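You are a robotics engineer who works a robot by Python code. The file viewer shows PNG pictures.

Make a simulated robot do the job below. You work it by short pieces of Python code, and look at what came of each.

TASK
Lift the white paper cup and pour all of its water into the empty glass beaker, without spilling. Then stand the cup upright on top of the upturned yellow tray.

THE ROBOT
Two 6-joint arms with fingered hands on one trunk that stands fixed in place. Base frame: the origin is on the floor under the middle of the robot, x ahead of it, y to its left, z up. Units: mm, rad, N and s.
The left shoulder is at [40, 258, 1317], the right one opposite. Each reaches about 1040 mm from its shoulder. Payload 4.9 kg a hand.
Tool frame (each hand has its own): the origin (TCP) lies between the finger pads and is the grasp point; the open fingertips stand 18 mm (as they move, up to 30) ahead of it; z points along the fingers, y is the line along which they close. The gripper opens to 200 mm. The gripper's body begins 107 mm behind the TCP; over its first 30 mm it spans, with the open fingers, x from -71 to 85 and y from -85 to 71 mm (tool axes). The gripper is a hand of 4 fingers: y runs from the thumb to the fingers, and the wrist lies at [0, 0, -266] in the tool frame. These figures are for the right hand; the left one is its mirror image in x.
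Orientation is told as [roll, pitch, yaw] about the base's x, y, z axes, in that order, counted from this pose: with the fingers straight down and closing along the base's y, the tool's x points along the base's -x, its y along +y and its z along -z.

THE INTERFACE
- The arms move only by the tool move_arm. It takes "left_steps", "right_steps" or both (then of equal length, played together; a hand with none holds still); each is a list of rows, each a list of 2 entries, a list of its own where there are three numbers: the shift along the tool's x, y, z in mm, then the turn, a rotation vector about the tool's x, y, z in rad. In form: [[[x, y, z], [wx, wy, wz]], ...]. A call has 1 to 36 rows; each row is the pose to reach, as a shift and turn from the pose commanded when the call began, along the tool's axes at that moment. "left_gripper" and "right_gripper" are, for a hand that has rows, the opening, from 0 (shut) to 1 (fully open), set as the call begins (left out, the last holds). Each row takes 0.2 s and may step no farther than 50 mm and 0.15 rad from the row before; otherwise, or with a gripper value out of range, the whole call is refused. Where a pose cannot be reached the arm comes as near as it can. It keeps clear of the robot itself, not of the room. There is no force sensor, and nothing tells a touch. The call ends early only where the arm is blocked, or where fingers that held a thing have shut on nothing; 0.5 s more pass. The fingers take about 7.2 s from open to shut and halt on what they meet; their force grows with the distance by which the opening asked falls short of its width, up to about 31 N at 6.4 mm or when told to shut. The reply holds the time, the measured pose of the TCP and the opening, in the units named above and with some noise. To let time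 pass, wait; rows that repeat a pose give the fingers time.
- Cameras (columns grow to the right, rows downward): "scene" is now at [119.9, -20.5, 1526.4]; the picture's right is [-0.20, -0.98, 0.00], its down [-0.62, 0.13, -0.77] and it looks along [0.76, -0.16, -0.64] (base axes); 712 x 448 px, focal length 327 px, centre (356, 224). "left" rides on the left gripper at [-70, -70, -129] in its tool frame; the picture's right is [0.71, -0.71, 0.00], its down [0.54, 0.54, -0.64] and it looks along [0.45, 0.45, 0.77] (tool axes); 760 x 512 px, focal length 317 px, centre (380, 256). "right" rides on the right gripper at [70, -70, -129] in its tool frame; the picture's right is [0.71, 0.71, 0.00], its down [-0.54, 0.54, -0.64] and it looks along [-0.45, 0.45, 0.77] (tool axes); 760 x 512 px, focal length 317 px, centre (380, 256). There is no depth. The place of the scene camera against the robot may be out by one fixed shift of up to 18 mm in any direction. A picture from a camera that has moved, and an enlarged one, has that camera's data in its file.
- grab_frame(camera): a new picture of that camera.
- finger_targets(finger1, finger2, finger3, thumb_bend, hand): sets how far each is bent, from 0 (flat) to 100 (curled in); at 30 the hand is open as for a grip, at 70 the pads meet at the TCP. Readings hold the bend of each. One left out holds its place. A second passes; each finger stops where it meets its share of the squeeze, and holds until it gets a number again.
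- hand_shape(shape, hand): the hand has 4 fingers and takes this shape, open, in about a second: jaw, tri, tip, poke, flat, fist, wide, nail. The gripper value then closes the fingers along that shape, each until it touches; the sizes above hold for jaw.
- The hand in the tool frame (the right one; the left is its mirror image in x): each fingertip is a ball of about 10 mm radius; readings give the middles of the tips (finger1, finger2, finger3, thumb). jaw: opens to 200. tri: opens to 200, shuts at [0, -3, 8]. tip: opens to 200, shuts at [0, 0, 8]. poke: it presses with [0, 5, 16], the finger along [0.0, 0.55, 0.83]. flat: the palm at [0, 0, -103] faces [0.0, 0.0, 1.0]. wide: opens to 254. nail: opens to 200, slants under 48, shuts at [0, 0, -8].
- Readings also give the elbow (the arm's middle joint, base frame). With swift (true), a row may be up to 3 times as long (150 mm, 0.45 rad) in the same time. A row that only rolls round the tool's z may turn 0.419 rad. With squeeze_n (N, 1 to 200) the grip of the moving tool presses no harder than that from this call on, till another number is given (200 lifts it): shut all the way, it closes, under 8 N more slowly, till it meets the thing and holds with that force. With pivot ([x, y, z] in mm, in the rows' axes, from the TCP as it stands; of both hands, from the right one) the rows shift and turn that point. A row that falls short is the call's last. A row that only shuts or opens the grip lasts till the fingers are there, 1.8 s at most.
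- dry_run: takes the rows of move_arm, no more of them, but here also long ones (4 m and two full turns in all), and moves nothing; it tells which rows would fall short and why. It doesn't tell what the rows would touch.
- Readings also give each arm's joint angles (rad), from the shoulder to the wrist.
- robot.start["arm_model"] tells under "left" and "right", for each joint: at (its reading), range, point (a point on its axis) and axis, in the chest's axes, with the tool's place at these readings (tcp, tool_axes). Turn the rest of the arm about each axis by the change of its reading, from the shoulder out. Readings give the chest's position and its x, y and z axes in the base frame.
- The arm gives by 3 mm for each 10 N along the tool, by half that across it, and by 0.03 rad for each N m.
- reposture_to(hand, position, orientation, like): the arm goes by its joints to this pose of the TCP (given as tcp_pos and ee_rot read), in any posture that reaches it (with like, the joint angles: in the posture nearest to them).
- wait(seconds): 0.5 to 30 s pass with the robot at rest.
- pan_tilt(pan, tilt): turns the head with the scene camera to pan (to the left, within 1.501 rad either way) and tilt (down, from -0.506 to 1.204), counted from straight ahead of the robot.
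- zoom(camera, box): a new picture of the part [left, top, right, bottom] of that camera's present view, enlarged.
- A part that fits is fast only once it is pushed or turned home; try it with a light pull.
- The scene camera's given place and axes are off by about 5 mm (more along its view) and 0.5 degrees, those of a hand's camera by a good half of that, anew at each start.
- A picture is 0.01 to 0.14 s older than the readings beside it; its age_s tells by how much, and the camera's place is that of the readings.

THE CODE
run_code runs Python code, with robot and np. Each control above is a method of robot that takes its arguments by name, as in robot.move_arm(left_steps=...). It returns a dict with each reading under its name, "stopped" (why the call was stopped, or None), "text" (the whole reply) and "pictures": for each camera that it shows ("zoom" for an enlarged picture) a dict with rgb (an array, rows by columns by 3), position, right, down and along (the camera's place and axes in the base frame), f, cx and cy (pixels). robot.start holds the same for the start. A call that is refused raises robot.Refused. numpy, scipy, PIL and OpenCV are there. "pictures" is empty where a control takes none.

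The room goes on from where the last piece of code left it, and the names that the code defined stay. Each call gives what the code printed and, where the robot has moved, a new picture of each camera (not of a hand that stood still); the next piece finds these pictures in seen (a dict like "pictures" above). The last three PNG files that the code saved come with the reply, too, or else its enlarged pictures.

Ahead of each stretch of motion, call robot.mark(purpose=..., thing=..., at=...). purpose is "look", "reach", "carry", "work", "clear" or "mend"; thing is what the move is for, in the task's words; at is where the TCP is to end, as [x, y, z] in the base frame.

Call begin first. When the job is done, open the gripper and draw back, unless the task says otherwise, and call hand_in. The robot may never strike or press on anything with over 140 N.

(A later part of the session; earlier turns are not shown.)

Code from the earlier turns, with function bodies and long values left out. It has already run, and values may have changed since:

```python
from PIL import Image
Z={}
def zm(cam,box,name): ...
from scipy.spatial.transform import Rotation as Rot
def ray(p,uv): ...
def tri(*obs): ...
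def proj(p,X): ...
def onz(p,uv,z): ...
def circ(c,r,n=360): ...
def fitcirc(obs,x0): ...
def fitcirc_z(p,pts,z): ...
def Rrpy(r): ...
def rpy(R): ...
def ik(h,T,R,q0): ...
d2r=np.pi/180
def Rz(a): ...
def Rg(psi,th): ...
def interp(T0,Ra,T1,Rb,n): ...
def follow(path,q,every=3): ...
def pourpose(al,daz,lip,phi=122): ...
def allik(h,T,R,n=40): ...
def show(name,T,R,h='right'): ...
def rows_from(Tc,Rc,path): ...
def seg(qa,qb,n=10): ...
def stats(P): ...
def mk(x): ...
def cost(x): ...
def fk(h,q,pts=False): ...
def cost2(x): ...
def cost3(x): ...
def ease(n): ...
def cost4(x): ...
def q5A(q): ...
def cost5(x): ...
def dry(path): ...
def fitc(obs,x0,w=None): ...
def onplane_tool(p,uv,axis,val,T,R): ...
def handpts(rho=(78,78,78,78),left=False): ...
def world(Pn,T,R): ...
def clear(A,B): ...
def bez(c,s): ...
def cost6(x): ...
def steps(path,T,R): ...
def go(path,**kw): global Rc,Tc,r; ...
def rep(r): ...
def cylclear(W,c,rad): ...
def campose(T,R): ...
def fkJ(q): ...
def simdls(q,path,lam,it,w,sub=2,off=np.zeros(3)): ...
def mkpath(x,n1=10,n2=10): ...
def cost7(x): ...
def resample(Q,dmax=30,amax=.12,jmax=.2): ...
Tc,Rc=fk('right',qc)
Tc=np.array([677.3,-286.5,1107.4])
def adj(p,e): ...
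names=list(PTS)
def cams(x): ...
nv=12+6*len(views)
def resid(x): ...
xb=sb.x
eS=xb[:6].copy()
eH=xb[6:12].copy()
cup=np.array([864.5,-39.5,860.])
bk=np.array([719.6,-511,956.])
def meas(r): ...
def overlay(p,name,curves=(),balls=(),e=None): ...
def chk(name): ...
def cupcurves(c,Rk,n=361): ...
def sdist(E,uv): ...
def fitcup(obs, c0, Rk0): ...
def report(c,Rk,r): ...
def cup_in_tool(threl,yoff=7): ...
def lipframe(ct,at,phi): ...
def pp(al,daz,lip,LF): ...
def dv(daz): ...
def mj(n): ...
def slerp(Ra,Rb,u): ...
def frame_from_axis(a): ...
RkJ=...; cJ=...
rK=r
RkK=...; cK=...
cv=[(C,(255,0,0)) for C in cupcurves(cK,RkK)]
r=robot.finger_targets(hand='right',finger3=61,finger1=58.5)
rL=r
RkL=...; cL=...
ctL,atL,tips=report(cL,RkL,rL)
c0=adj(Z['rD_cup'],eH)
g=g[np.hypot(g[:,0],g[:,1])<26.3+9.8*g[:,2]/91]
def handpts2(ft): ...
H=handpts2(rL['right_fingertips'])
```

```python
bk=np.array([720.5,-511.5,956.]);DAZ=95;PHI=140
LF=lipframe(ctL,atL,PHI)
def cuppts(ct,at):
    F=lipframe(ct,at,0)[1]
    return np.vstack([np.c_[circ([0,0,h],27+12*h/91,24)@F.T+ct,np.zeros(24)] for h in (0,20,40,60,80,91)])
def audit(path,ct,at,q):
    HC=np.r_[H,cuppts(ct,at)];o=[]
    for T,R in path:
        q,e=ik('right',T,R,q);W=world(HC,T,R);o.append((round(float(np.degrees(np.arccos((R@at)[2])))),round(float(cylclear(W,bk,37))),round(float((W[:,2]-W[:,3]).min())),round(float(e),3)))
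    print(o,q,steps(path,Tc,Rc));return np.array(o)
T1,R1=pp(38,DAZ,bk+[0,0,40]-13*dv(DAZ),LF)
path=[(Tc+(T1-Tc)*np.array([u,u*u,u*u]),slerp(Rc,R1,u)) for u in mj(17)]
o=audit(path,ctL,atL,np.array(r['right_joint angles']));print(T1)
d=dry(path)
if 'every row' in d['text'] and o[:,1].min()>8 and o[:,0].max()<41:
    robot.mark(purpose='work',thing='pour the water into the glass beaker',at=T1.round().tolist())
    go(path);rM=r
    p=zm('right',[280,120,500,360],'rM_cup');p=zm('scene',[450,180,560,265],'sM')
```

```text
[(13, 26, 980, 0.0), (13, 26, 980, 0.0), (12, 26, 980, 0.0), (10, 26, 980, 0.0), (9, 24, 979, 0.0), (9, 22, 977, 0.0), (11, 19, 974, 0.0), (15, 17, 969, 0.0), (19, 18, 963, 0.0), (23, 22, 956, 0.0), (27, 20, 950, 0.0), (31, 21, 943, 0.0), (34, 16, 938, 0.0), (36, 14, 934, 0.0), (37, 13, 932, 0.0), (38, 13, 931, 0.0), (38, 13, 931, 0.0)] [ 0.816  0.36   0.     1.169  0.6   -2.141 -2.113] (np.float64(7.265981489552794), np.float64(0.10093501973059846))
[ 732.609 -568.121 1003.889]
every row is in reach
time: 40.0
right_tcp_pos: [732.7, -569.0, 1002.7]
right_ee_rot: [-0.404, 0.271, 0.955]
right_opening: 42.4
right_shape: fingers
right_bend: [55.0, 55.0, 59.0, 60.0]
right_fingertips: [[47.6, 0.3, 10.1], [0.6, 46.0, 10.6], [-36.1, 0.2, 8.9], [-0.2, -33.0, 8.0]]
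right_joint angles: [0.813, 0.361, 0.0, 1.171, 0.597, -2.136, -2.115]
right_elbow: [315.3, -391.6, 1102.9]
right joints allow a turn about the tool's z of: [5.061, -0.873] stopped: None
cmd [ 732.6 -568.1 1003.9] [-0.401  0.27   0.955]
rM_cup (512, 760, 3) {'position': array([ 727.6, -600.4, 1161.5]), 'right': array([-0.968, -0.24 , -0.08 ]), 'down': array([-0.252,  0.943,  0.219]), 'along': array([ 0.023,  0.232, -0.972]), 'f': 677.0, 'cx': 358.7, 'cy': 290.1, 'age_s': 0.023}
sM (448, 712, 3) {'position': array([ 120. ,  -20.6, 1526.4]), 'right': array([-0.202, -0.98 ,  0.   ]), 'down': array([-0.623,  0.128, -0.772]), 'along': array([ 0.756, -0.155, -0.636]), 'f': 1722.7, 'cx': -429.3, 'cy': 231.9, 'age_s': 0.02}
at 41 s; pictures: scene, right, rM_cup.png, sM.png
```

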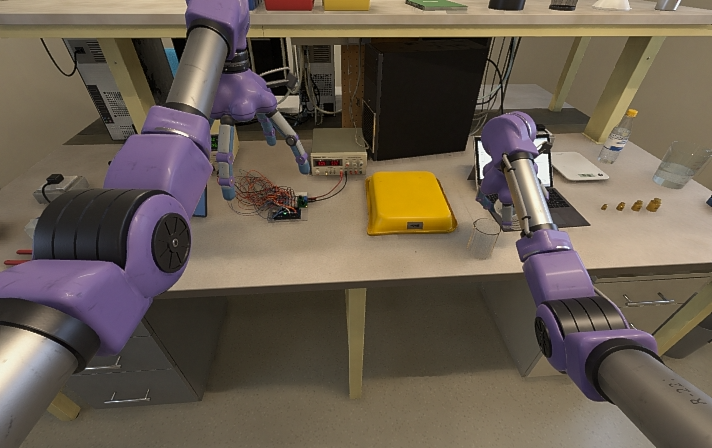

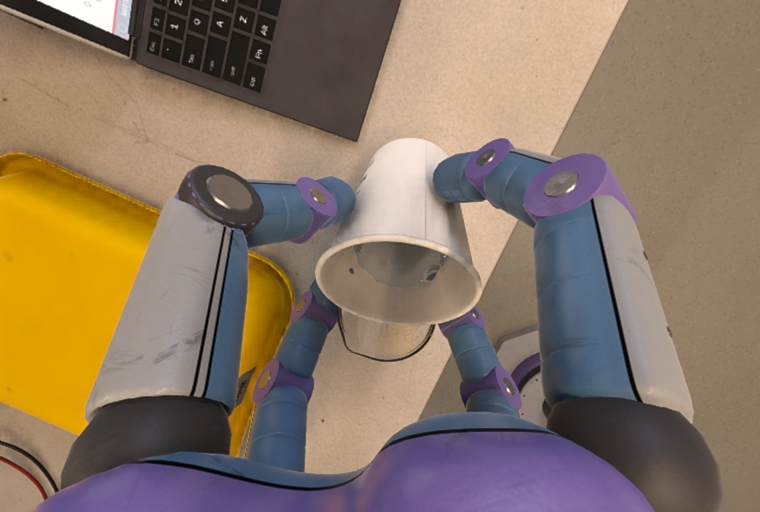

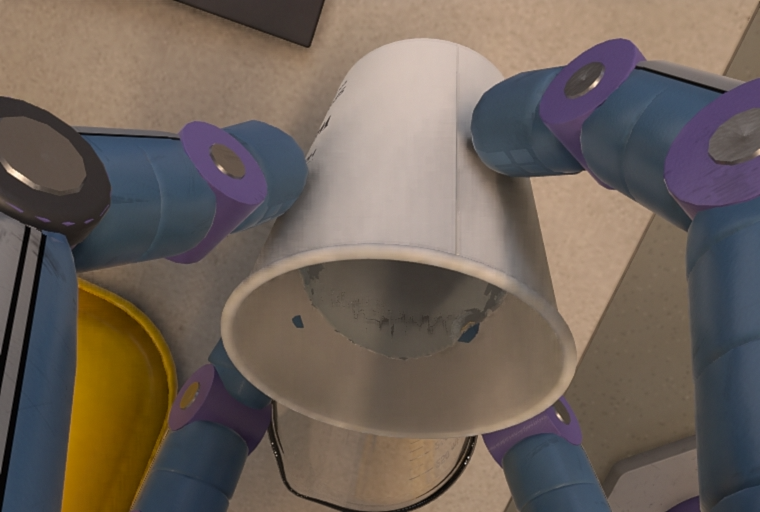

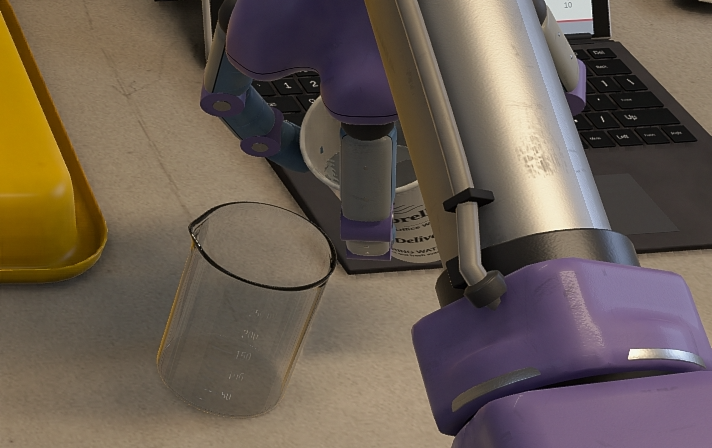

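```python
Tm,Rm=meas(rM)
cM,RkM=fitcup([(adj(Z['rM_cup'],eH),[(220,325),(234,288),(280,258),(370,243),(457,255),(510,277),(555,313),(577,358),(558,398),(500,429),(425,438),(340,428),(270,400),(233,364)],[(385,46),(425,38),(457,43),(495,65),(350,70),(315,140),(270,235),(533,200),(551,285)]),
 (adj(Z['sM'],eS),[(299,140),(306,113),(308,168),(335,188),(400,192)],[])],Tm+Rm@ctL,frame_from_axis(Rm@atL))
ctM,atM,tips=report(cM,RkM,rM)
rim=cupcurves(cM,RkM)[0];lp=rim[np.argmin(rim[:,2])];print('lip',lp,lp-bk)
p=zm('right',[310,250,470,380],'rM_bk')
bcv=[(circ(bk,34.5),(0,255,0)),(circ(bk,1),(0,255,0))]
overlay(p,'rM_bk',[(rim,(255,0,0)),(np.array([lp,[lp[0],lp[1],956]]),(0,0,255))]+bcv,[],eH)
overlay(Z['sM'],'sM',[(rim,(255,0,0)),(np.array([lp,[lp[0],lp[1],956]]),(0,0,255))]+bcv,[],eS)
```

```text
res [ -0.1  -0.3  -3.   -4.1  -2.9  -2.3  -1.2   2.7  -2.4  -6.9  -8.4  -5.9  -1.9  -1.4  -4.6  -5.   -4.6  -2.3  -0.4   0.5   0.2   0.    2.1  -4.2   0.6 -10.4
 -13.1  -6.1]
base [ 728.175 -611.062  945.874] axis [-0.072  0.62   0.781] in tool [20.389  6.469 67.538] [-0.239  0.038 -0.97 ] angle 13.83654967402736
h [48.991 61.491 70.153 61.173] wall [8.882 4.196 7.444 8.853] rim [40.643 28.009 19.765 28.686] az [-113.311  136.79    42.959  -26.826]
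lip [ 718.476 -525.418  993.475] [ -2.024 -13.918  37.475]
rM_bk (512, 760, 3) {'position': array([ 727.6, -600.4, 1161.5]), 'right': array([-0.968, -0.239, -0.08 ]), 'down': array([-0.252,  0.943,  0.22 ]), 'along': array([ 0.023,  0.233, -0.972]), 'f': 1249.8, 'cx': 340.6, 'cy': 23.6, 'age_s': 0.028}
at 41 s; pictures: rM_bk.png, sM.png
```

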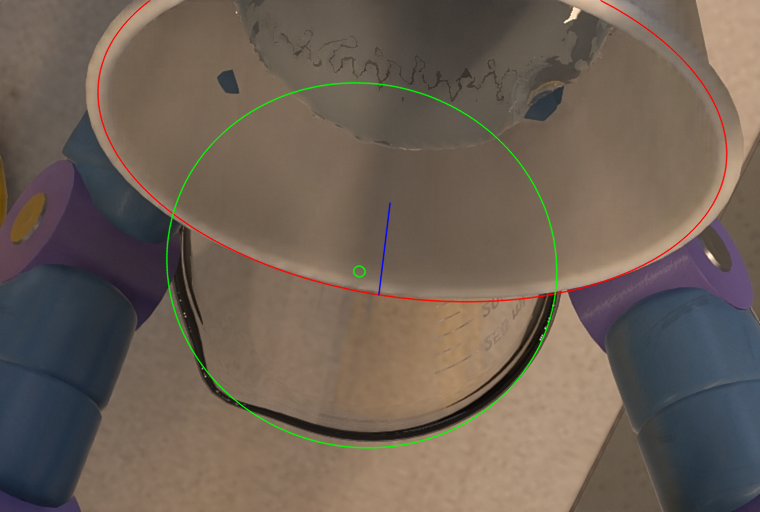

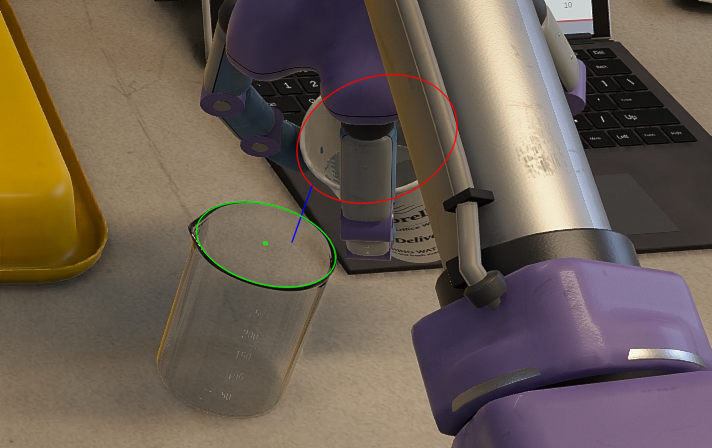

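```python
bk=np.array([720.,-512,956.])
ctP=(ctL+ctM)/2;atP=(atL+atM)/2;atP/=np.linalg.norm(atP);LF=lipframe(ctP,atP,PHI)
def pour(al):
    h=np.interp(al,[38,50,60,72,95,108],[40,33,29,25,26,31]);b=np.interp(al,[38,50,75,95],[13,11,11,9])
    return pp(al,DAZ,bk+[1.5,0,h]-b*dv(DAZ),LF)
als=38+np.cumsum([.8,1.6,2.2,2.2,2,1.6,1.3,1.2,1.2,1.2,1.2,1.2,1.2,1.1])
path=[pour(a) for a in als]
o=audit(path,ctP,atP,np.array(r['right_joint angles']))
if o[:,1].min()>=8:
    robot.mark(purpose='work',thing='pour the water into the glass beaker',at=path[-1][0].round().tolist())
    go(path);rN=r
    p=zm('right',[290,220,490,400],'rN_cup');p=zm('scene',[440,180,550,265],'sN')
```

```text
[(39, 13, 931, 0.0), (40, 13, 932, 0.0), (43, 13, 934, 0.0), (45, 13, 935, 0.0), (47, 12, 937, 0.0), (48, 12, 938, 0.0), (50, 12, 939, 0.0), (51, 12, 940, 0.0), (52, 12, 941, 0.0), (53, 12, 942, 0.0), (54, 12, 943, 0.0), (56, 13, 945, 0.0), (57, 13, 946, 0.0), (58, 13, 947, 0.0)] [ 0.724  0.222  0.     1.242  0.073 -1.97  -2.212] (np.float64(2.3979634106508176), np.float64(0.03839724354387537))
time: 43.9
right_tcp_pos: [734.0, -563.1, 1009.2]
right_ee_rot: [-0.652, 0.525, 0.854]
right_opening: 42.3
right_shape: fingers
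right_bend: [55.0, 55.0, 59.0, 60.0]
right_fingertips: [[47.6, 0.3, 10.1], [0.6, 46.0, 10.6], [-36.1, 0.2, 8.9], [-0.2, -33.0, 8.0]]
right_joint angles: [0.723, 0.223, 0.0, 1.244, 0.073, -1.969, -2.215]
right_elbow: [306.8, -338.5, 1061.6]
right joints allow a turn about the tool's z of: [5.236, -0.698] stopped: None
cmd [ 734.1 -561.7 1009.1] [-0.652  0.527  0.852]
rN_cup (512, 760, 3) {'position': array([ 725.5, -537. , 1169.8]), 'right': array([-0.967, -0.255, -0.015]), 'down': array([-0.251,  0.961, -0.115]), 'along': array([ 0.044, -0.107, -0.993]), 'f': 902.6, 'cx': 351.6, 'cy': 102.4, 'age_s': 0.026}
sN (448, 712, 3) {'position': array([ 120. ,  -20.6, 1526.4]), 'right': array([-0.202, -0.98 ,  0.   ]), 'down': array([-0.623,  0.128, -0.772]), 'along': array([ 0.756, -0.155, -0.636]), 'f': 1722.7, 'cx': -376.6, 'cy': 231.9, 'age_s': 0.043}
at 44 s; pictures: scene, right, rN_cup.png, sN.png
```

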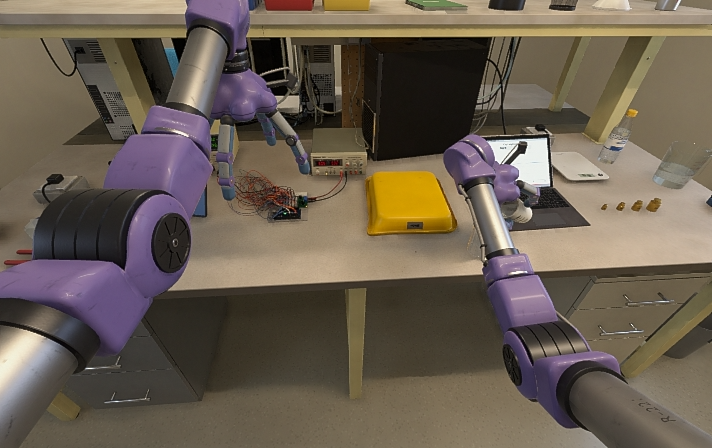

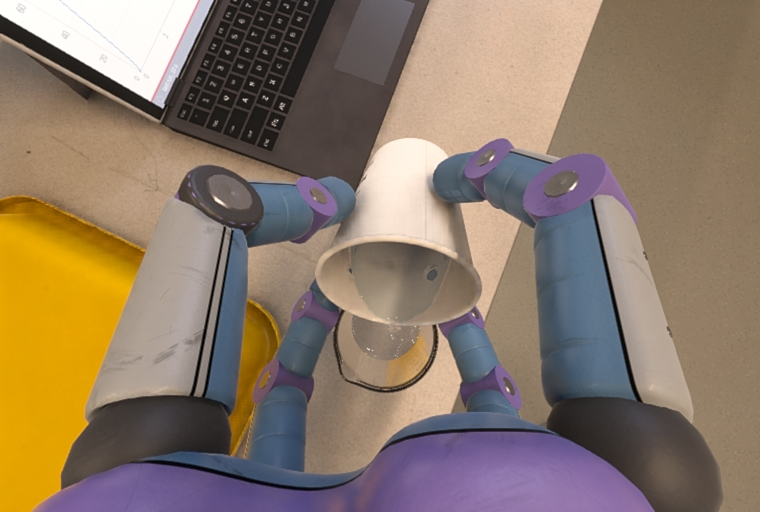

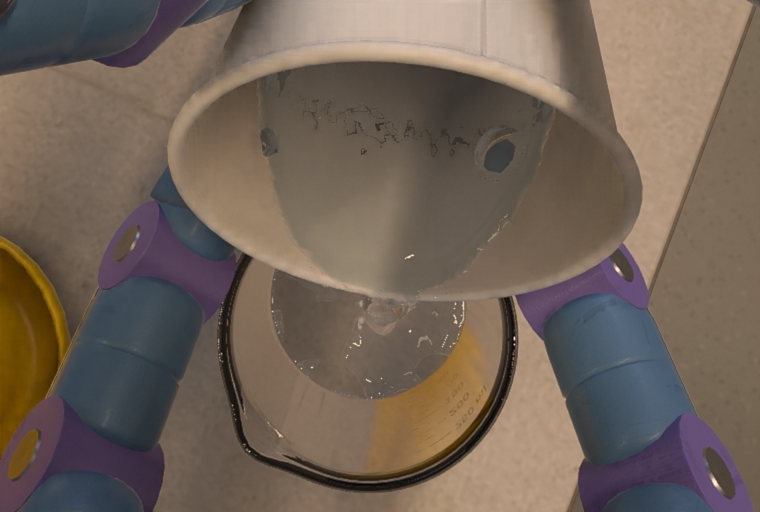

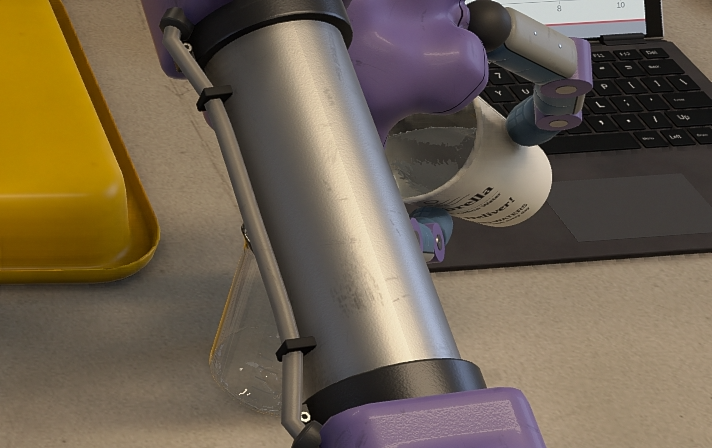

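```python
als=58+np.cumsum([1.0]+[1.2]*17+[1.4,1.5,1.7,1.9,2,2.2,2.2,2.2,2.2,2.2,2,1.8,1.4,.9,0,0])
path=[pour(a) for a in als]
o=audit(path,ctP,atP,np.array(r['right_joint angles']))
if o[:,1].min()>=8 and o[:,3].max()<.002:
    robot.mark(purpose='work',thing='pour the water into the glass beaker',at=path[-1][0].round().tolist())
    go(path);rO=r
    p=zm('right',[270,220,500,450],'rO_cup');p=zm('scene',[440,180,550,265],'sO')
```

```text
[(59, 13, 948, 0.0), (60, 13, 949, 0.0), (61, 13, 951, 0.0), (63, 14, 952, 0.0), (64, 14, 954, 0.0), (65, 14, 955, 0.0), (66, 14, 957, 0.0), (67, 14, 958, 0.0), (69, 14, 959, 0.0), (70, 15, 961, 0.0), (71, 14, 962, 0.0), (72, 14, 964, 0.0), (73, 14, 966, 0.0), (75, 14, 968, 0.0), (76, 14, 969, 0.0), (77, 14, 969, 0.0), (78, 14, 969, 0.0), (79, 14, 969, 0.0), (81, 14, 969, 0.0), (82, 14, 969, 0.0), (84, 14, 969, 0.0), (86, 14, 968, 0.0), (88, 14, 966, 0.0), (90, 13, 964, 0.0), (92, 13, 962, 0.0), (94, 12, 960, 0.0), (97, 11, 959, 0.0), (99, 11, 958, 0.0), (101, 11, 957, 0.0), (103, 10, 955, 0.0), (104, 10, 952, 0.0), (105, 10, 950, 0.0), (105, 10, 950, 0.0), (105, 10, 950, 0.0)] [ 0.589  0.022  0.     1.041 -1.119 -1.597 -2.043] (np.float64(2.1982025893071775), np.float64(0.038397243543875394))
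time: 51.5
right_tcp_pos: [731.9, -530.2, 1029.3]
right_ee_rot: [-1.655, 0.89, 0.157]
right_opening: 42.2
right_shape: fingers
right_bend: [55.0, 55.0, 59.0, 60.0]
right_fingertips: [[47.6, 0.3, 10.1], [0.6, 46.0, 10.6], [-36.1, 0.2, 8.9], [-0.1, -33.5, 7.1]]
right_joint angles: [0.586, 0.023, 0.0, 1.047, -1.119, -1.592, -2.042]
right_elbow: [275.6, -268.1, 1023.9]
right joints allow a turn about the tool's z of: [5.061, -0.873] stopped: None
cmd [ 731.4 -530.2 1030.7] [-1.657  0.895  0.152]
rO_cup (512, 760, 3) {'position': array([ 711.9, -398.3, 1120.8]), 'right': array([-0.971, -0.213,  0.105]), 'down': array([-0.211,  0.569, -0.794]), 'along': array([ 0.109, -0.794, -0.598]), 'f': 706.4, 'cx': 368.9, 'cy': 80.1, 'age_s': 0.014}
sO (448, 712, 3) {'position': array([ 119.9,  -20.6, 1526.4]), 'right': array([-0.202, -0.98 ,  0.   ]), 'down': array([-0.623,  0.128, -0.772]), 'along': array([ 0.756, -0.155, -0.636]), 'f': 1722.7, 'cx': -376.6, 'cy': 231.9, 'age_s': 0.026}
at 52 s; pictures: scene, right, rO_cup.png, sO.png
```

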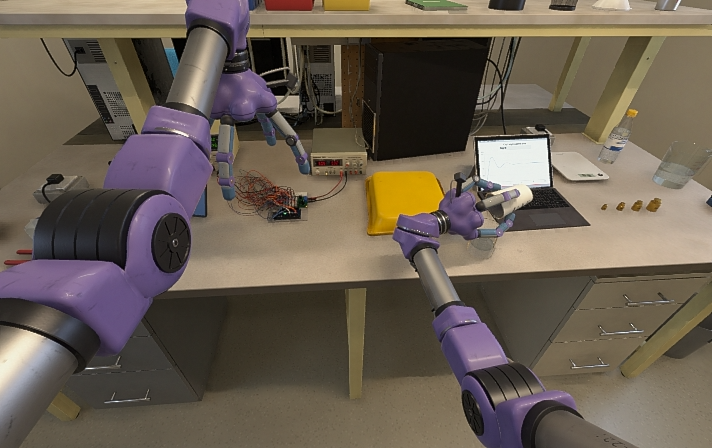

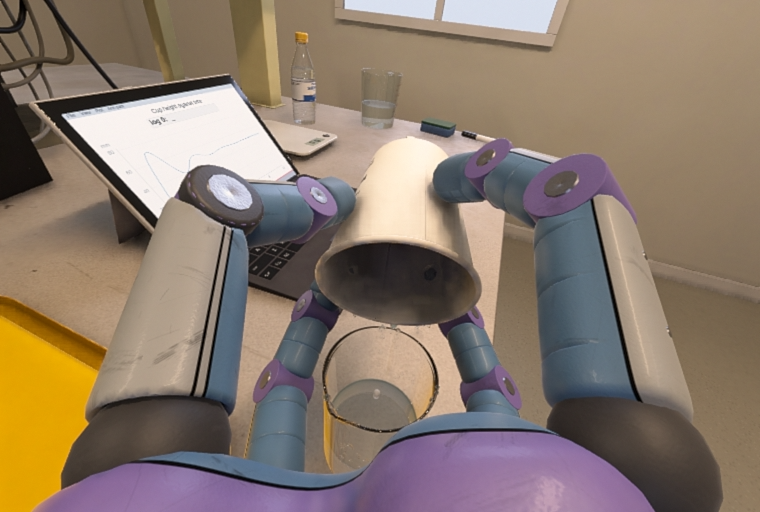

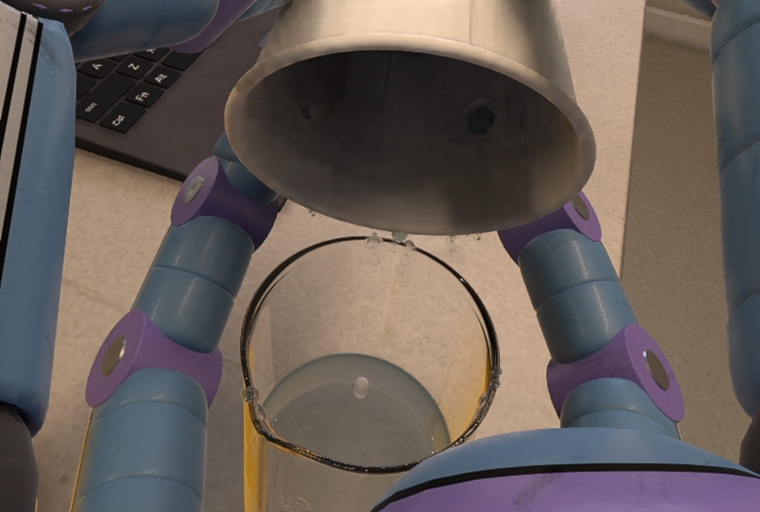

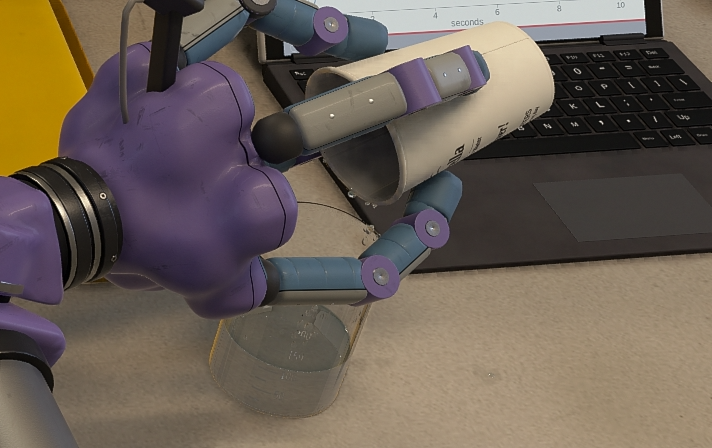

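```python
r=robot.wait(seconds=1.5);rep(r);rO=r
p=zm('right',[310,225,490,350],'rO_in')
im=(255*(p['rgb']/255.)**.55).astype(np.uint8);Image.fromarray(im).save('rO_in.png')
p=zm('right',[280,120,500,360],'rO_cup');p=zm('scene',[450,185,540,270],'sO')
```

```text
time: 53.0
right_tcp_pos: [731.9, -530.2, 1029.5]
right_ee_rot: [-1.655, 0.89, 0.157]
right_opening: 42.2
right_shape: fingers
right_bend: [55.0, 55.0, 59.0, 60.0]
right_fingertips: [[47.6, 0.3, 10.1], [0.6, 46.0, 10.6], [-36.1, 0.2, 8.9], [-0.1, -33.5, 7.1]]
right_joint angles: [0.586, 0.023, 0.0, 1.047, -1.119, -1.592, -2.042]
right_elbow: [275.6, -268.1, 1023.9] stopped: None
rO_in (512, 760, 3) {'position': array([ 712. , -398.3, 1121. ]), 'right': array([-0.971, -0.213,  0.106]), 'down': array([-0.212,  0.57 , -0.794]), 'along': array([ 0.109, -0.794, -0.598]), 'f': 1299.8, 'cx': 298.1, 'cy': 127.0, 'age_s': 0.043}
rO_cup (512, 760, 3) {'position': array([ 712. , -398.3, 1121. ]), 'right': array([-0.971, -0.213,  0.106]), 'down': array([-0.212,  0.57 , -0.794]), 'along': array([ 0.109, -0.794, -0.598]), 'f': 677.0, 'cx': 358.7, 'cy': 290.1, 'age_s': 0.043}
sO (448, 712, 3) {'position': array([ 119.9,  -20.6, 1526.4]), 'right': array([-0.202, -0.98 ,  0.   ]), 'down': array([-0.623,  0.128, -0.772]), 'along': array([ 0.756, -0.155, -0.636]), 'f': 1722.7, 'cx': -376.6, 'cy': 205.6, 'age_s': 0.021}
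at 53 s; pictures: scene, rO_in.png, rO_cup.png, sO.png
```

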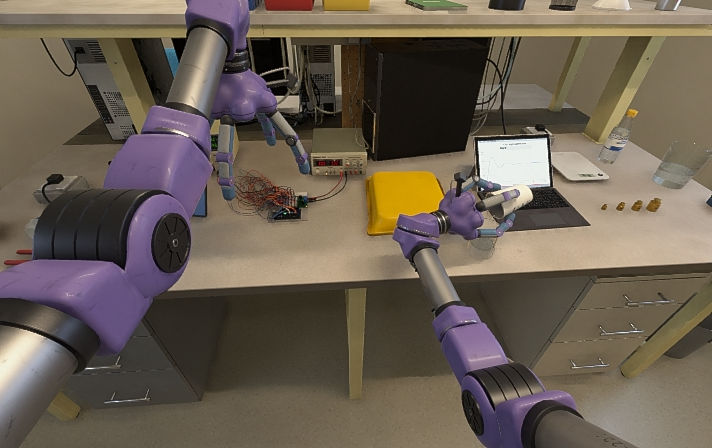

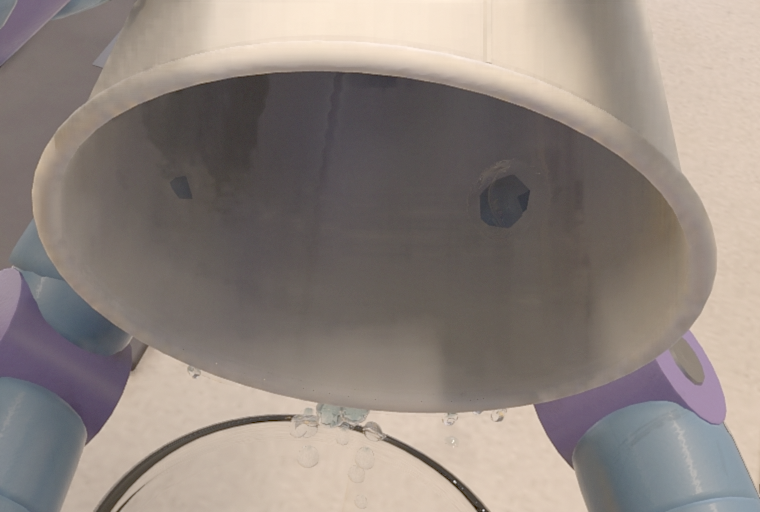

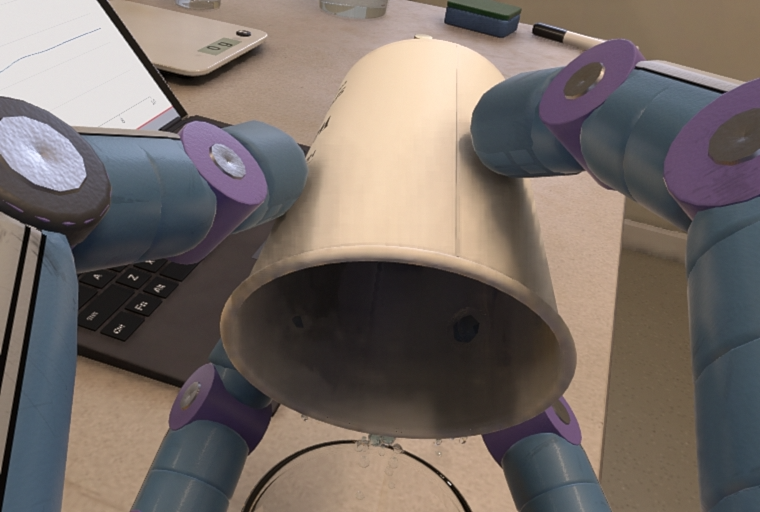

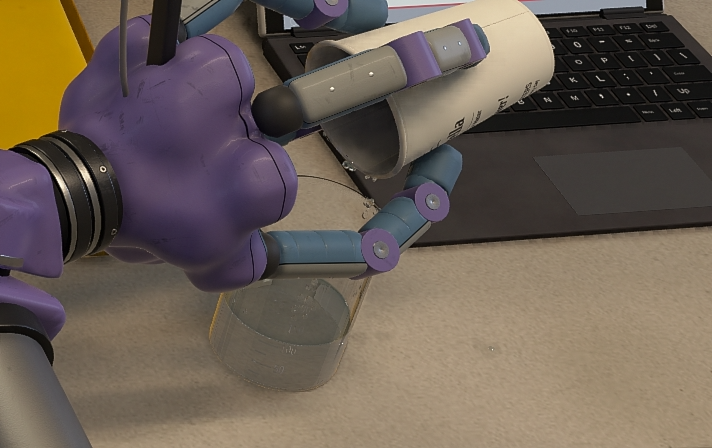

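```python
ct_=adj(Z['s_tray'],eS);ZT=907.4
cor=np.array([onz(ct_,uv,ZT) for uv in [(212,281),(550,277),(470,58),(185,59)]]);print(cor,cor.mean(0))
e1=(cor[3]-cor[0]);e1/=np.linalg.norm(e1);e2=cor[1]-cor[0];wid=np.linalg.norm(e2);e2/=wid
qO=np.array(r['right_joint angles'])
for dep in (55,70,85):
    P=cor[0]+e1*dep+e2*wid*.45
    for t in (22,25,28,31):
        R=Rg(-2,t);T=P+[0,0,61]-R@[0,6,9.5];q,e=ik('right',T,R,[.95,.14,0,.8,.5,-1.6,-1.2]);print(dep,t,P.round(),q.round(2),round(e,3))
overlay(Z['s_tray'],'t',[(np.r_[cor,cor[:1]],(255,0,0)),(circ(cor[0]+e1*60+e2*wid*.45,27),(0,0,255))],[],eS)
```

```text
[[ 877.562 -254.409  907.4  ]
 [ 840.933 -461.388  907.4  ]
 [1100.747 -513.597  907.4  ]
 [1139.72  -304.287  907.4  ]] [ 989.74 -383.42  907.4 ]
55 22 [ 915. -358.  907.] [ 1.36  0.13  0.    0.17  0.44 -1.32 -1.3 ] 0.034
55 25 [ 915. -358.  907.] [ 1.28  0.13  0.    0.31  0.47 -1.37 -1.28] 0.0
55 28 [ 915. -358.  907.] [ 1.14  0.14  0.    0.55  0.51 -1.43 -1.25] 0.0
55 31 [ 915. -358.  907.] [ 1.06  0.14  0.    0.68  0.52 -1.43 -1.24] 0.0
70 22 [ 930. -361.  907.] [ 1.35  0.13  0.    0.17  0.42 -1.27 -1.32] 0.083
70 25 [ 930. -361.  907.] [ 1.35  0.13  0.    0.17  0.42 -1.24 -1.34] 0.043
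70 28 [ 930. -361.  907.] [ 1.34  0.14  0.    0.17  0.42 -1.21 -1.35] 0.003
70 31 [ 930. -361.  907.] [ 1.16  0.14  0.    0.5   0.48 -1.33 -1.3 ] 0.0
85 22 [ 945. -363.  907.] [ 1.35  0.13  0.    0.17  0.41 -1.22 -1.34] 0.133
85 25 [ 945. -363.  907.] [ 1.34  0.13  0.    0.17  0.4  -1.19 -1.35] 0.093
85 28 [ 945. -363.  907.] [ 1.34  0.14  0.    0.17  0.4  -1.16 -1.37] 0.054
85 31 [ 945. -363.  907.] [ 1.33  0.14  0.    0.17  0.4  -1.12 -1.39] 0.016
at 53 s; pictures: t.png
```

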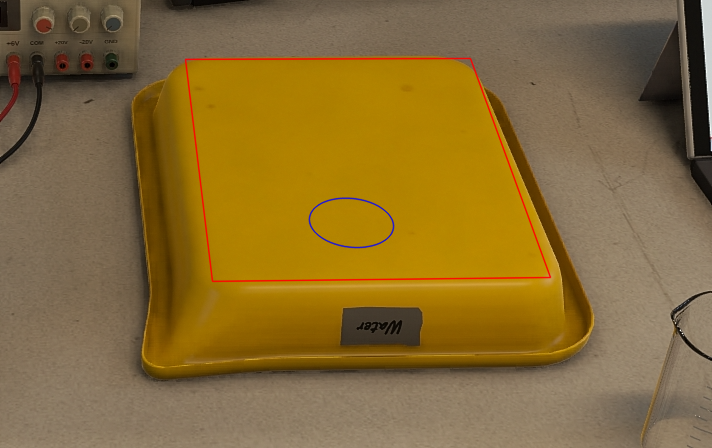

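```python
PL=np.array([915.,-357,ZT]);RT=Rg(-4,24.5)
# take out the cup's small sideways lean
RT=Rot.from_rotvec(dv(-4)*np.arcsin((RT@atP)@dv(86))*0.7).as_matrix()@RT
base=circ([0,0,0],26.8)@lipframe(ctP,atP,0)[1].T+ctP
B=base@RT.T;low=B[np.argmin(B[:,2])]
TD=PL-26.8*dv(-4)-low;TA=TD+[0,0,18];print(TD,RT@atP)
cpts=[Tc,Tc+[0,0,95],TA+[-45,-45,95],TA]
us=mj(24)
path=[(bez(cpts,u),slerp(Rc,RT,w)) for u,w in zip(ease(24),np.interp(ease(24),[0,.06,.2,.85,.95,1],[0,.015,.15,.93,.995,1]))]
o=audit(path,ctP,atP,qO);follow(path,qO,3)
d=dry(path)
if 'every row' in d['text'] and o[:,1].min()>=10 and o[:,3].max()<.002 and o[:,2].min()>920:
    robot.mark(purpose='carry',thing='white paper cup onto the upturned yellow tray',at=TD.round().tolist())
    go(path);rQ=r
    p=zm('right',[280,70,540,350],'rQ_cup');p=zm('scene',[360,140,480,245],'sQ')
```

```text
[ 904.549 -364.659  982.1  ] [-0.182  0.022  0.983]
[(105, 15, 956, 0.0), (104, 22, 964, 0.0), (102, 31, 976, 0.0), (99, 39, 990, 0.0), (95, 46, 999, 0.0), (91, 54, 1007, 0.0), (85, 61, 1017, 0.0), (79, 68, 1024, 0.0), (73, 75, 1029, 0.0), (66, 75, 1030, 0.0), (59, 71, 1025, 0.0), (52, 68, 1018, 0.0), (45, 69, 1010, 0.0), (37, 75, 1002, 0.0), (31, 83, 994, 0.0), (24, 94, 986, 0.0), (18, 109, 978, 0.0), (14, 121, 970, 0.0), (11, 125, 962, 0.0), (10, 129, 953, 0.0), (10, 133, 945, 0.0), (10, 135, 937, 0.0), (10, 130, 930, 0.0), (11, 127, 925, 0.0)] [ 1.226  0.14   0.     0.47   0.534 -1.514 -1.185] (np.float64(18.32763448189703), np.float64(0.13801705296685426))
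2 [ 733. -528. 1049.] [ 0.61  0.02  0.    1.08 -1.06 -1.62 -2.07] 0.0 elb [ 281. -264. 1030.] wr [ 680. -268. 1046.]
5 [ 744. -519. 1071.] [ 0.72  0.    0.    1.08 -0.82 -1.76 -2.  ] 0.0 elb [ 310. -259. 1057.] wr [ 704. -260. 1116.]
8 [ 767. -497. 1086.] [ 0.89  0.    0.    1.   -0.46 -1.97 -1.78] 0.0 elb [ 351. -259. 1109.] wr [ 739. -260. 1203.]
11 [ 801. -464. 1087.] [ 1.08  0.03  0.    0.84 -0.06 -2.07 -1.48] 0.0 elb [ 384. -269. 1168.] wr [ 769. -278. 1273.]
14 [ 839. -428. 1072.] [ 1.19  0.08  0.    0.7   0.25 -1.99 -1.26] 0.0 elb [ 398. -286. 1210.] wr [ 785. -311. 1304.]
17 [ 872. -397. 1047.] [ 1.2   0.13  0.    0.64  0.47 -1.82 -1.16] 0.0 elb [ 397. -306. 1215.] wr [ 786. -350. 1294.]
20 [ 894. -375. 1020.] [ 1.19  0.15  0.    0.58  0.56 -1.64 -1.15] 0.0 elb [ 395. -314. 1212.] wr [ 788. -366. 1263.]
23 [ 905. -365. 1000.] [ 1.23  0.14  0.    0.47  0.53 -1.51 -1.18] 0.0 elb [ 399. -310. 1223.] wr [ 794. -362. 1242.]
every row is in reach
time: 58.3
right_tcp_pos: [904.0, -365.2, 1002.5]
right_ee_rot: [0.018, -0.426, -0.078]
right_opening: 42.2
right_shape: fingers
right_bend: [55.0, 55.0, 59.0, 60.0]
right_fingertips: [[47.6, 0.3, 10.1], [0.6, 46.0, 10.6], [-36.1, 0.2, 8.9], [-0.1, -33.5, 7.1]]
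right_joint angles: [1.229, 0.14, 0.0, 0.469, 0.531, -1.517, -1.182]
right_elbow: [396.8, -310.6, 1224.2]
right joints allow a turn about the tool's z of: [4.189, -1.745] stopped: None
cmd [ 904.5 -364.7 1000.1] [ 0.023 -0.428 -0.079]
rQ_cup (512, 760, 3) {'position': array([ 783.5, -427.8, 1087.7]), 'right': array([-0.592,  0.756, -0.28 ]), 'down': array([0.264, 0.509, 0.819]), 'along': array([ 0.762,  0.411, -0.501]), 'f': 580.3, 'cx': 325.1, 'cy': 340.1, 'age_s': 0.025}
sQ (448, 712, 3) {'position': array([ 119.9,  -20.6, 1526.4]), 'right': array([-0.202, -0.98 ,  0.   ]), 'down': array([-0.623,  0.128, -0.772]), 'along': array([ 0.756, -0.155, -0.636]), 'f': 1394.6, 'cx': 82.9, 'cy': 358.4, 'age_s': 0.036}
at 58 s; pictures: scene, right, rQ_cup.png, sQ.png
```

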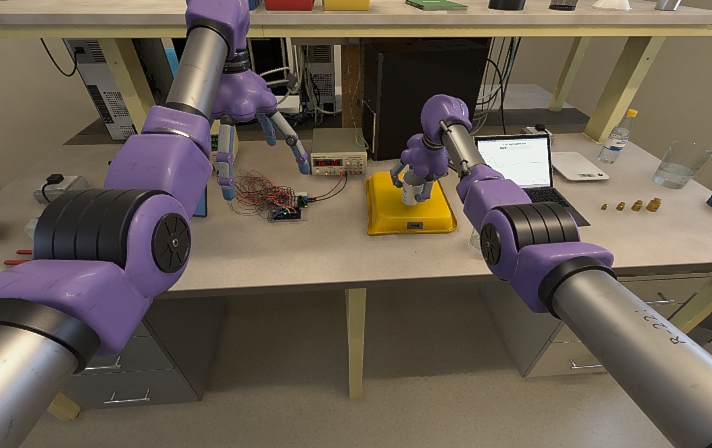

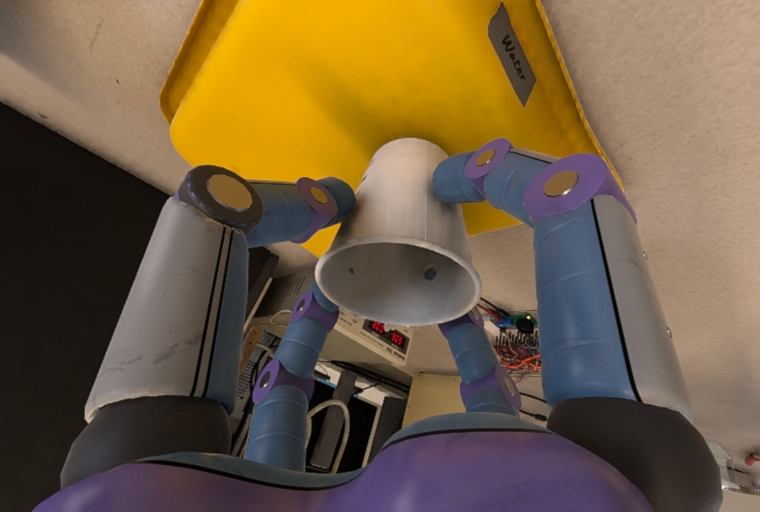

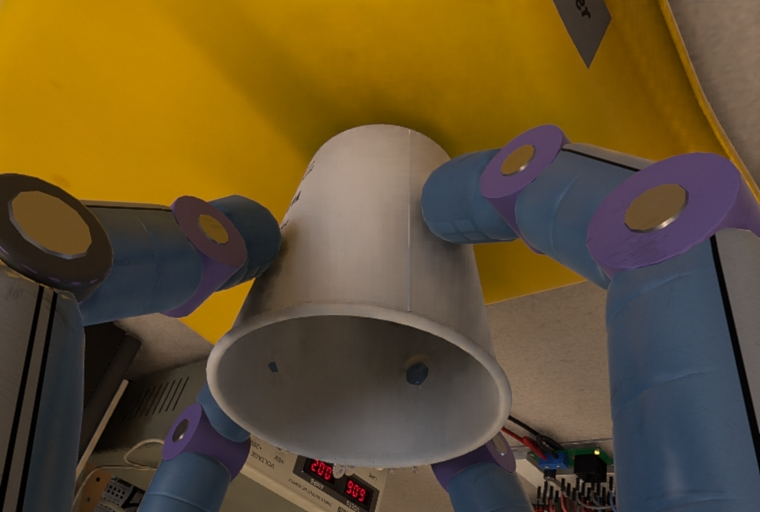

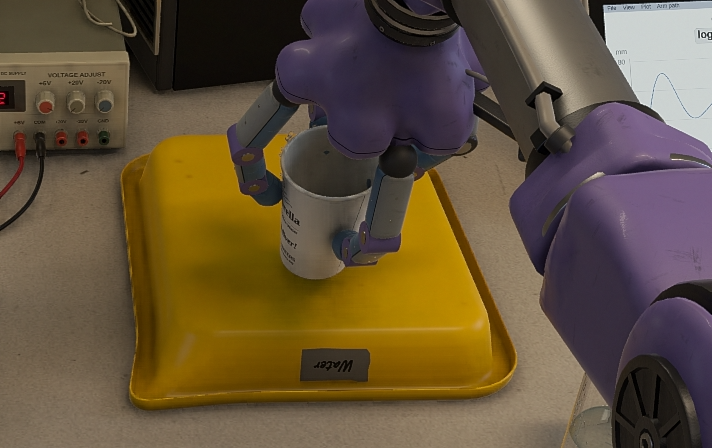

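```python
cq=adj(seen['right'],eH)
for n,uv,us_ in (('lTL',(525,106),(343,308)),('lTR',(488,32),(420,308)),('lBL',(536,82),(341,345)),('lBR',(502,2),(420,345))):
    print(n,tri((cq,uv),(ct_,us_)),xb[nv+11:].reshape(-1,3)[names.index(n)])
Tm,Rm=meas(rQ);Bw=base@Rm.T+Tm;print(Bw[np.argmin(Bw[:,2])])
cv=[(C,(255,0,0)) for C in cupcurves(Tm+Rm@ctP,frame_from_axis(Rm@atP))]
overlay(Z['sQ'],'sQ',cv,[],eS)
p=zm('right',[170,0,480,190],'rQ_tray');overlay(p,'rQ_tray',cv+[(np.r_[cor,cor[:1]],(255,0,0))],[(xb[nv+11:].reshape(-1,3)[names.index('sp3')],5)],eH)
```

```text
lTL (array([ 852.615, -332.638,  893.111]), [0.4, 0.4]) [ 851.963 -332.16   893.444]
lTR (array([ 844.416, -379.801,  892.522]), [0.2, 0.2]) [ 842.686 -378.751  894.233]
lBL (array([ 846.991, -331.226,  869.168]), [0.8, 0.8]) [ 846.245 -331.583  869.042]
lBR (array([ 838.042, -380.472,  868.055]), [0.4, 0.4]) [ 836.632 -379.981  869.588]
[ 887.711 -355.056  927.788]
rQ_tray (512, 760, 3) {'position': array([ 783.5, -427.8, 1087.7]), 'right': array([-0.592,  0.756, -0.28 ]), 'down': array([0.264, 0.509, 0.819]), 'along': array([ 0.762,  0.411, -0.501]), 'f': 778.0, 'cx': 514.8, 'cy': 627.6, 'age_s': 0.025}
at 58 s; pictures: sQ.png, rQ_tray.png
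```

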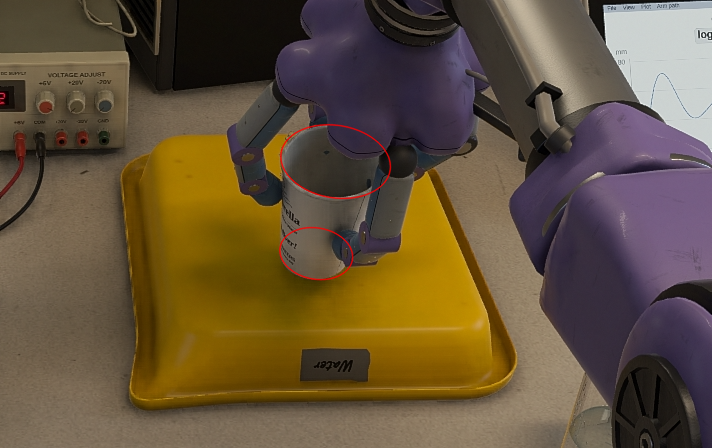

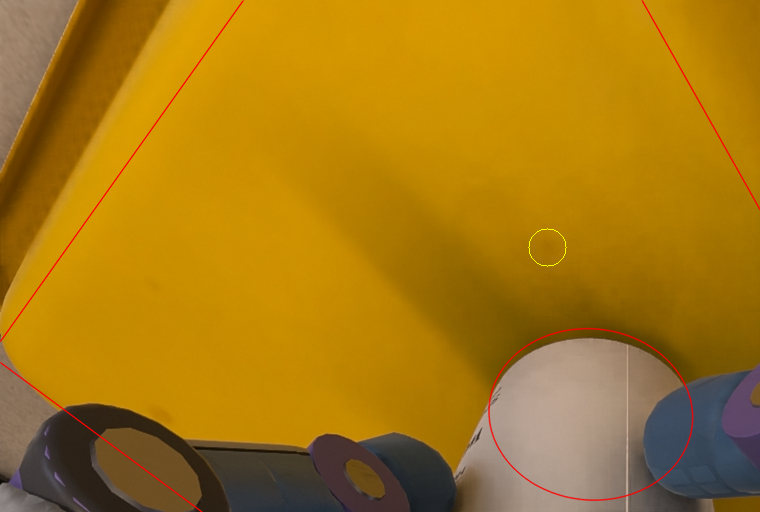

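```python
ref=zm('right',[280,120,500,360],'ref')['rgb'].copy()
TE=Tc+[0,0,-22.5]
robot.mark(purpose='carry',thing='white paper cup onto the upturned yellow tray',at=TE.round().tolist())
go([(Tc+(TE-Tc)*u,Rc) for u in (.15,.42,.68,.85,.95,1)]);rR=r
p=zm('right',[280,120,500,360],'rR_cup');Image.fromarray(np.abs(p['rgb'].astype(int)-ref).clip(0,85).astype(np.uint8)*3).save('diff.png')
p=zm('scene',[375,165,450,225],'sR')
```

```text
ref (512, 760, 3) {'position': array([ 783.5, -427.8, 1087.7]), 'right': array([-0.592,  0.756, -0.28 ]), 'down': array([0.264, 0.509, 0.819]), 'along': array([ 0.762,  0.411, -0.501]), 'f': 677.0, 'cx': 358.7, 'cy': 290.1, 'age_s': 0.025}
time: 59.9
right_tcp_pos: [904.0, -364.6, 978.7]
right_ee_rot: [0.018, -0.424, -0.078]
right_opening: 41.4
right_shape: fingers
right_bend: [55.0, 55.0, 60.0, 60.0]
right_fingertips: [[46.0, -1.5, 9.5], [-1.4, 44.9, 10.2], [-34.6, -0.4, 9.1], [-0.1, -33.5, 7.1]]
right_joint angles: [1.229, 0.138, 0.0, 0.414, 0.504, -1.447, -1.213]
right_elbow: [399.4, -309.1, 1224.4]
right joints allow a turn about the tool's z of: [4.189, -1.745] stopped: None
cmd [ 904.5 -364.7  977.6] [ 0.023 -0.428 -0.079]
rR_cup (512, 760, 3) {'position': array([ 783.5, -427.5, 1065.2]), 'right': array([-0.592,  0.756, -0.279]), 'down': array([0.264, 0.509, 0.819]), 'along': array([ 0.761,  0.411, -0.502]), 'f': 677.0, 'cx': 358.7, 'cy': 290.1, 'age_s': 0.036}
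sR (448, 712, 3) {'position': array([ 120. ,  -20.6, 1526.4]), 'right': array([-0.202, -0.98 ,  0.   ]), 'down': array([-0.623,  0.128, -0.772]), 'along': array([ 0.756, -0.155, -0.636]), 'f': 2440.5, 'cx': -65.9, 'cy': 440.5, 'age_s': 0.014}
at 60 s; pictures: scene, right, rR_cup.png, diff.png, sR.png
```

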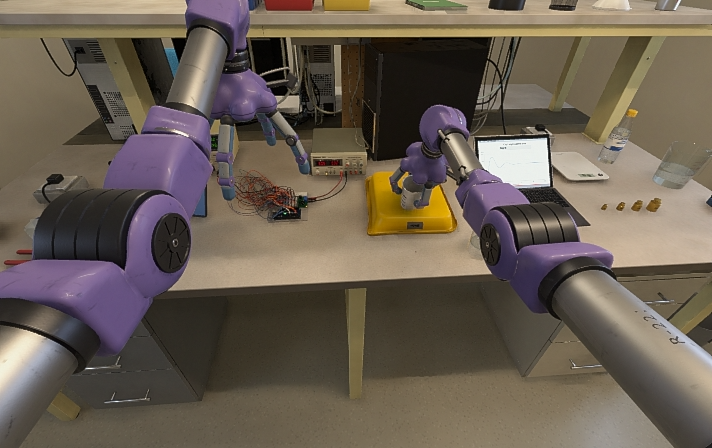

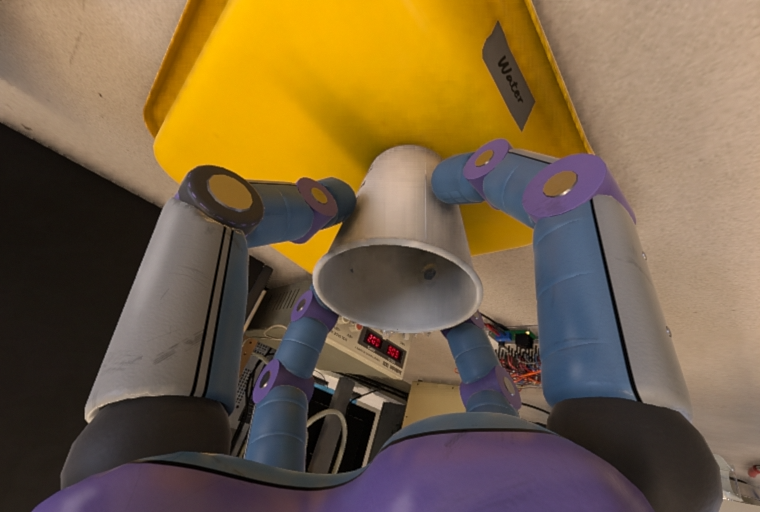

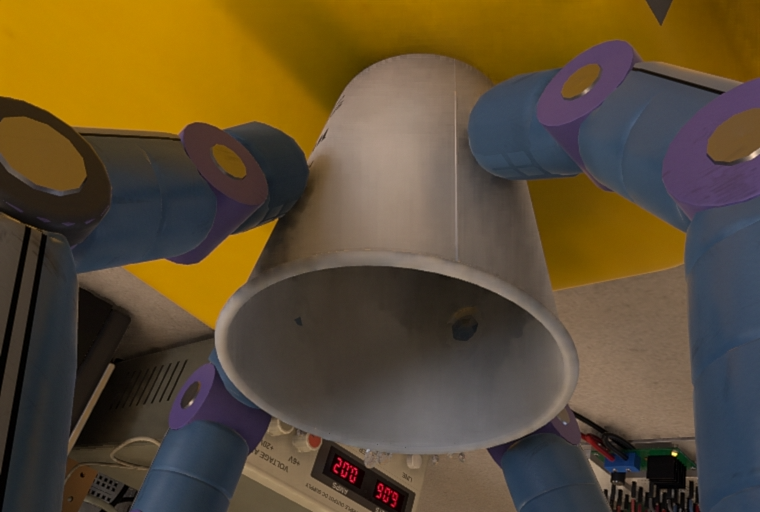

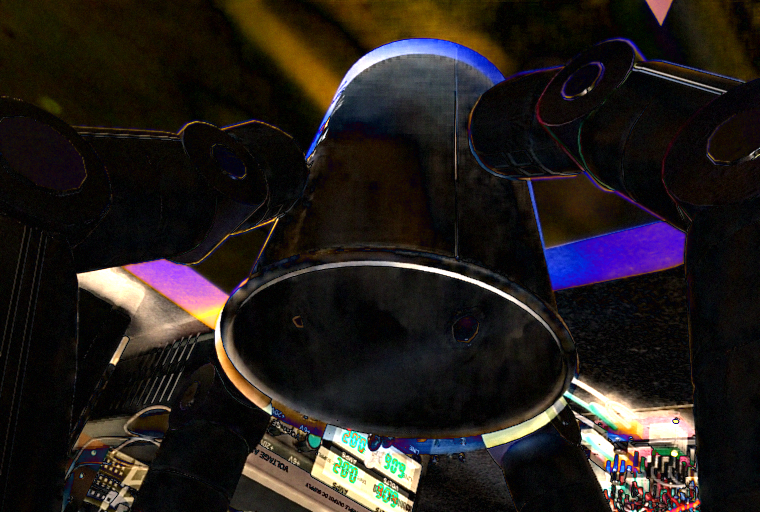

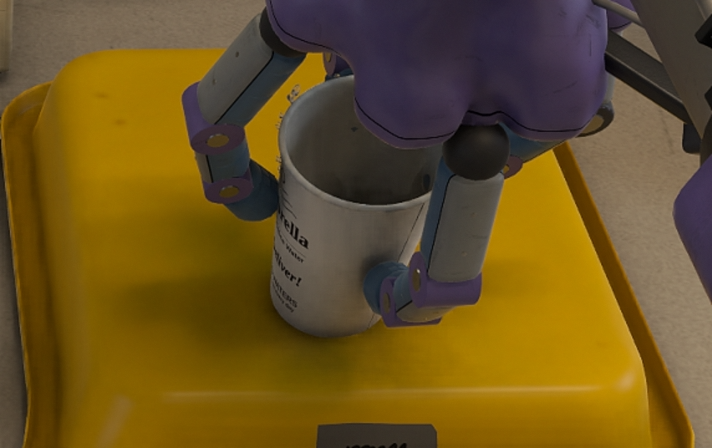

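```python
r=robot.finger_targets(hand='right',finger1=49,finger3=46);rep(r);rS=r
p=zm('right',[280,120,500,360],'rS_cup');p=zm('scene',[375,165,450,225],'sS')
```

```text
time: 60.9
right_tcp_pos: [904.3, -364.4, 978.9]
right_ee_rot: [0.018, -0.426, -0.078]
right_opening: 47.0
right_shape: fingers
right_bend: [52.0, 55.0, 57.0, 61.0]
right_fingertips: [[54.5, -1.0, 9.0], [-0.1, 45.6, 10.6], [-42.1, 0.1, 9.3], [0.2, -31.6, 7.6]]
right_joint angles: [1.227, 0.138, 0.0, 0.415, 0.504, -1.447, -1.213]
right_elbow: [399.4, -309.1, 1224.4] stopped: None
rS_cup (512, 760, 3) {'position': array([ 783.6, -427.3, 1065.3]), 'right': array([-0.592,  0.756, -0.28 ]), 'down': array([0.263, 0.51 , 0.819]), 'along': array([ 0.762,  0.411, -0.501]), 'f': 677.0, 'cx': 358.7, 'cy': 290.1, 'age_s': 0.033}
sS (448, 712, 3) {'position': array([ 119.9,  -20.5, 1526.4]), 'right': array([-0.202, -0.98 ,  0.   ]), 'down': array([-0.623,  0.128, -0.772]), 'along': array([ 0.756, -0.155, -0.636]), 'f': 2440.5, 'cx': -65.9, 'cy': 440.5, 'age_s': 0.044}
at 61 s; pictures: scene, right, rS_cup.png, sS.png
```

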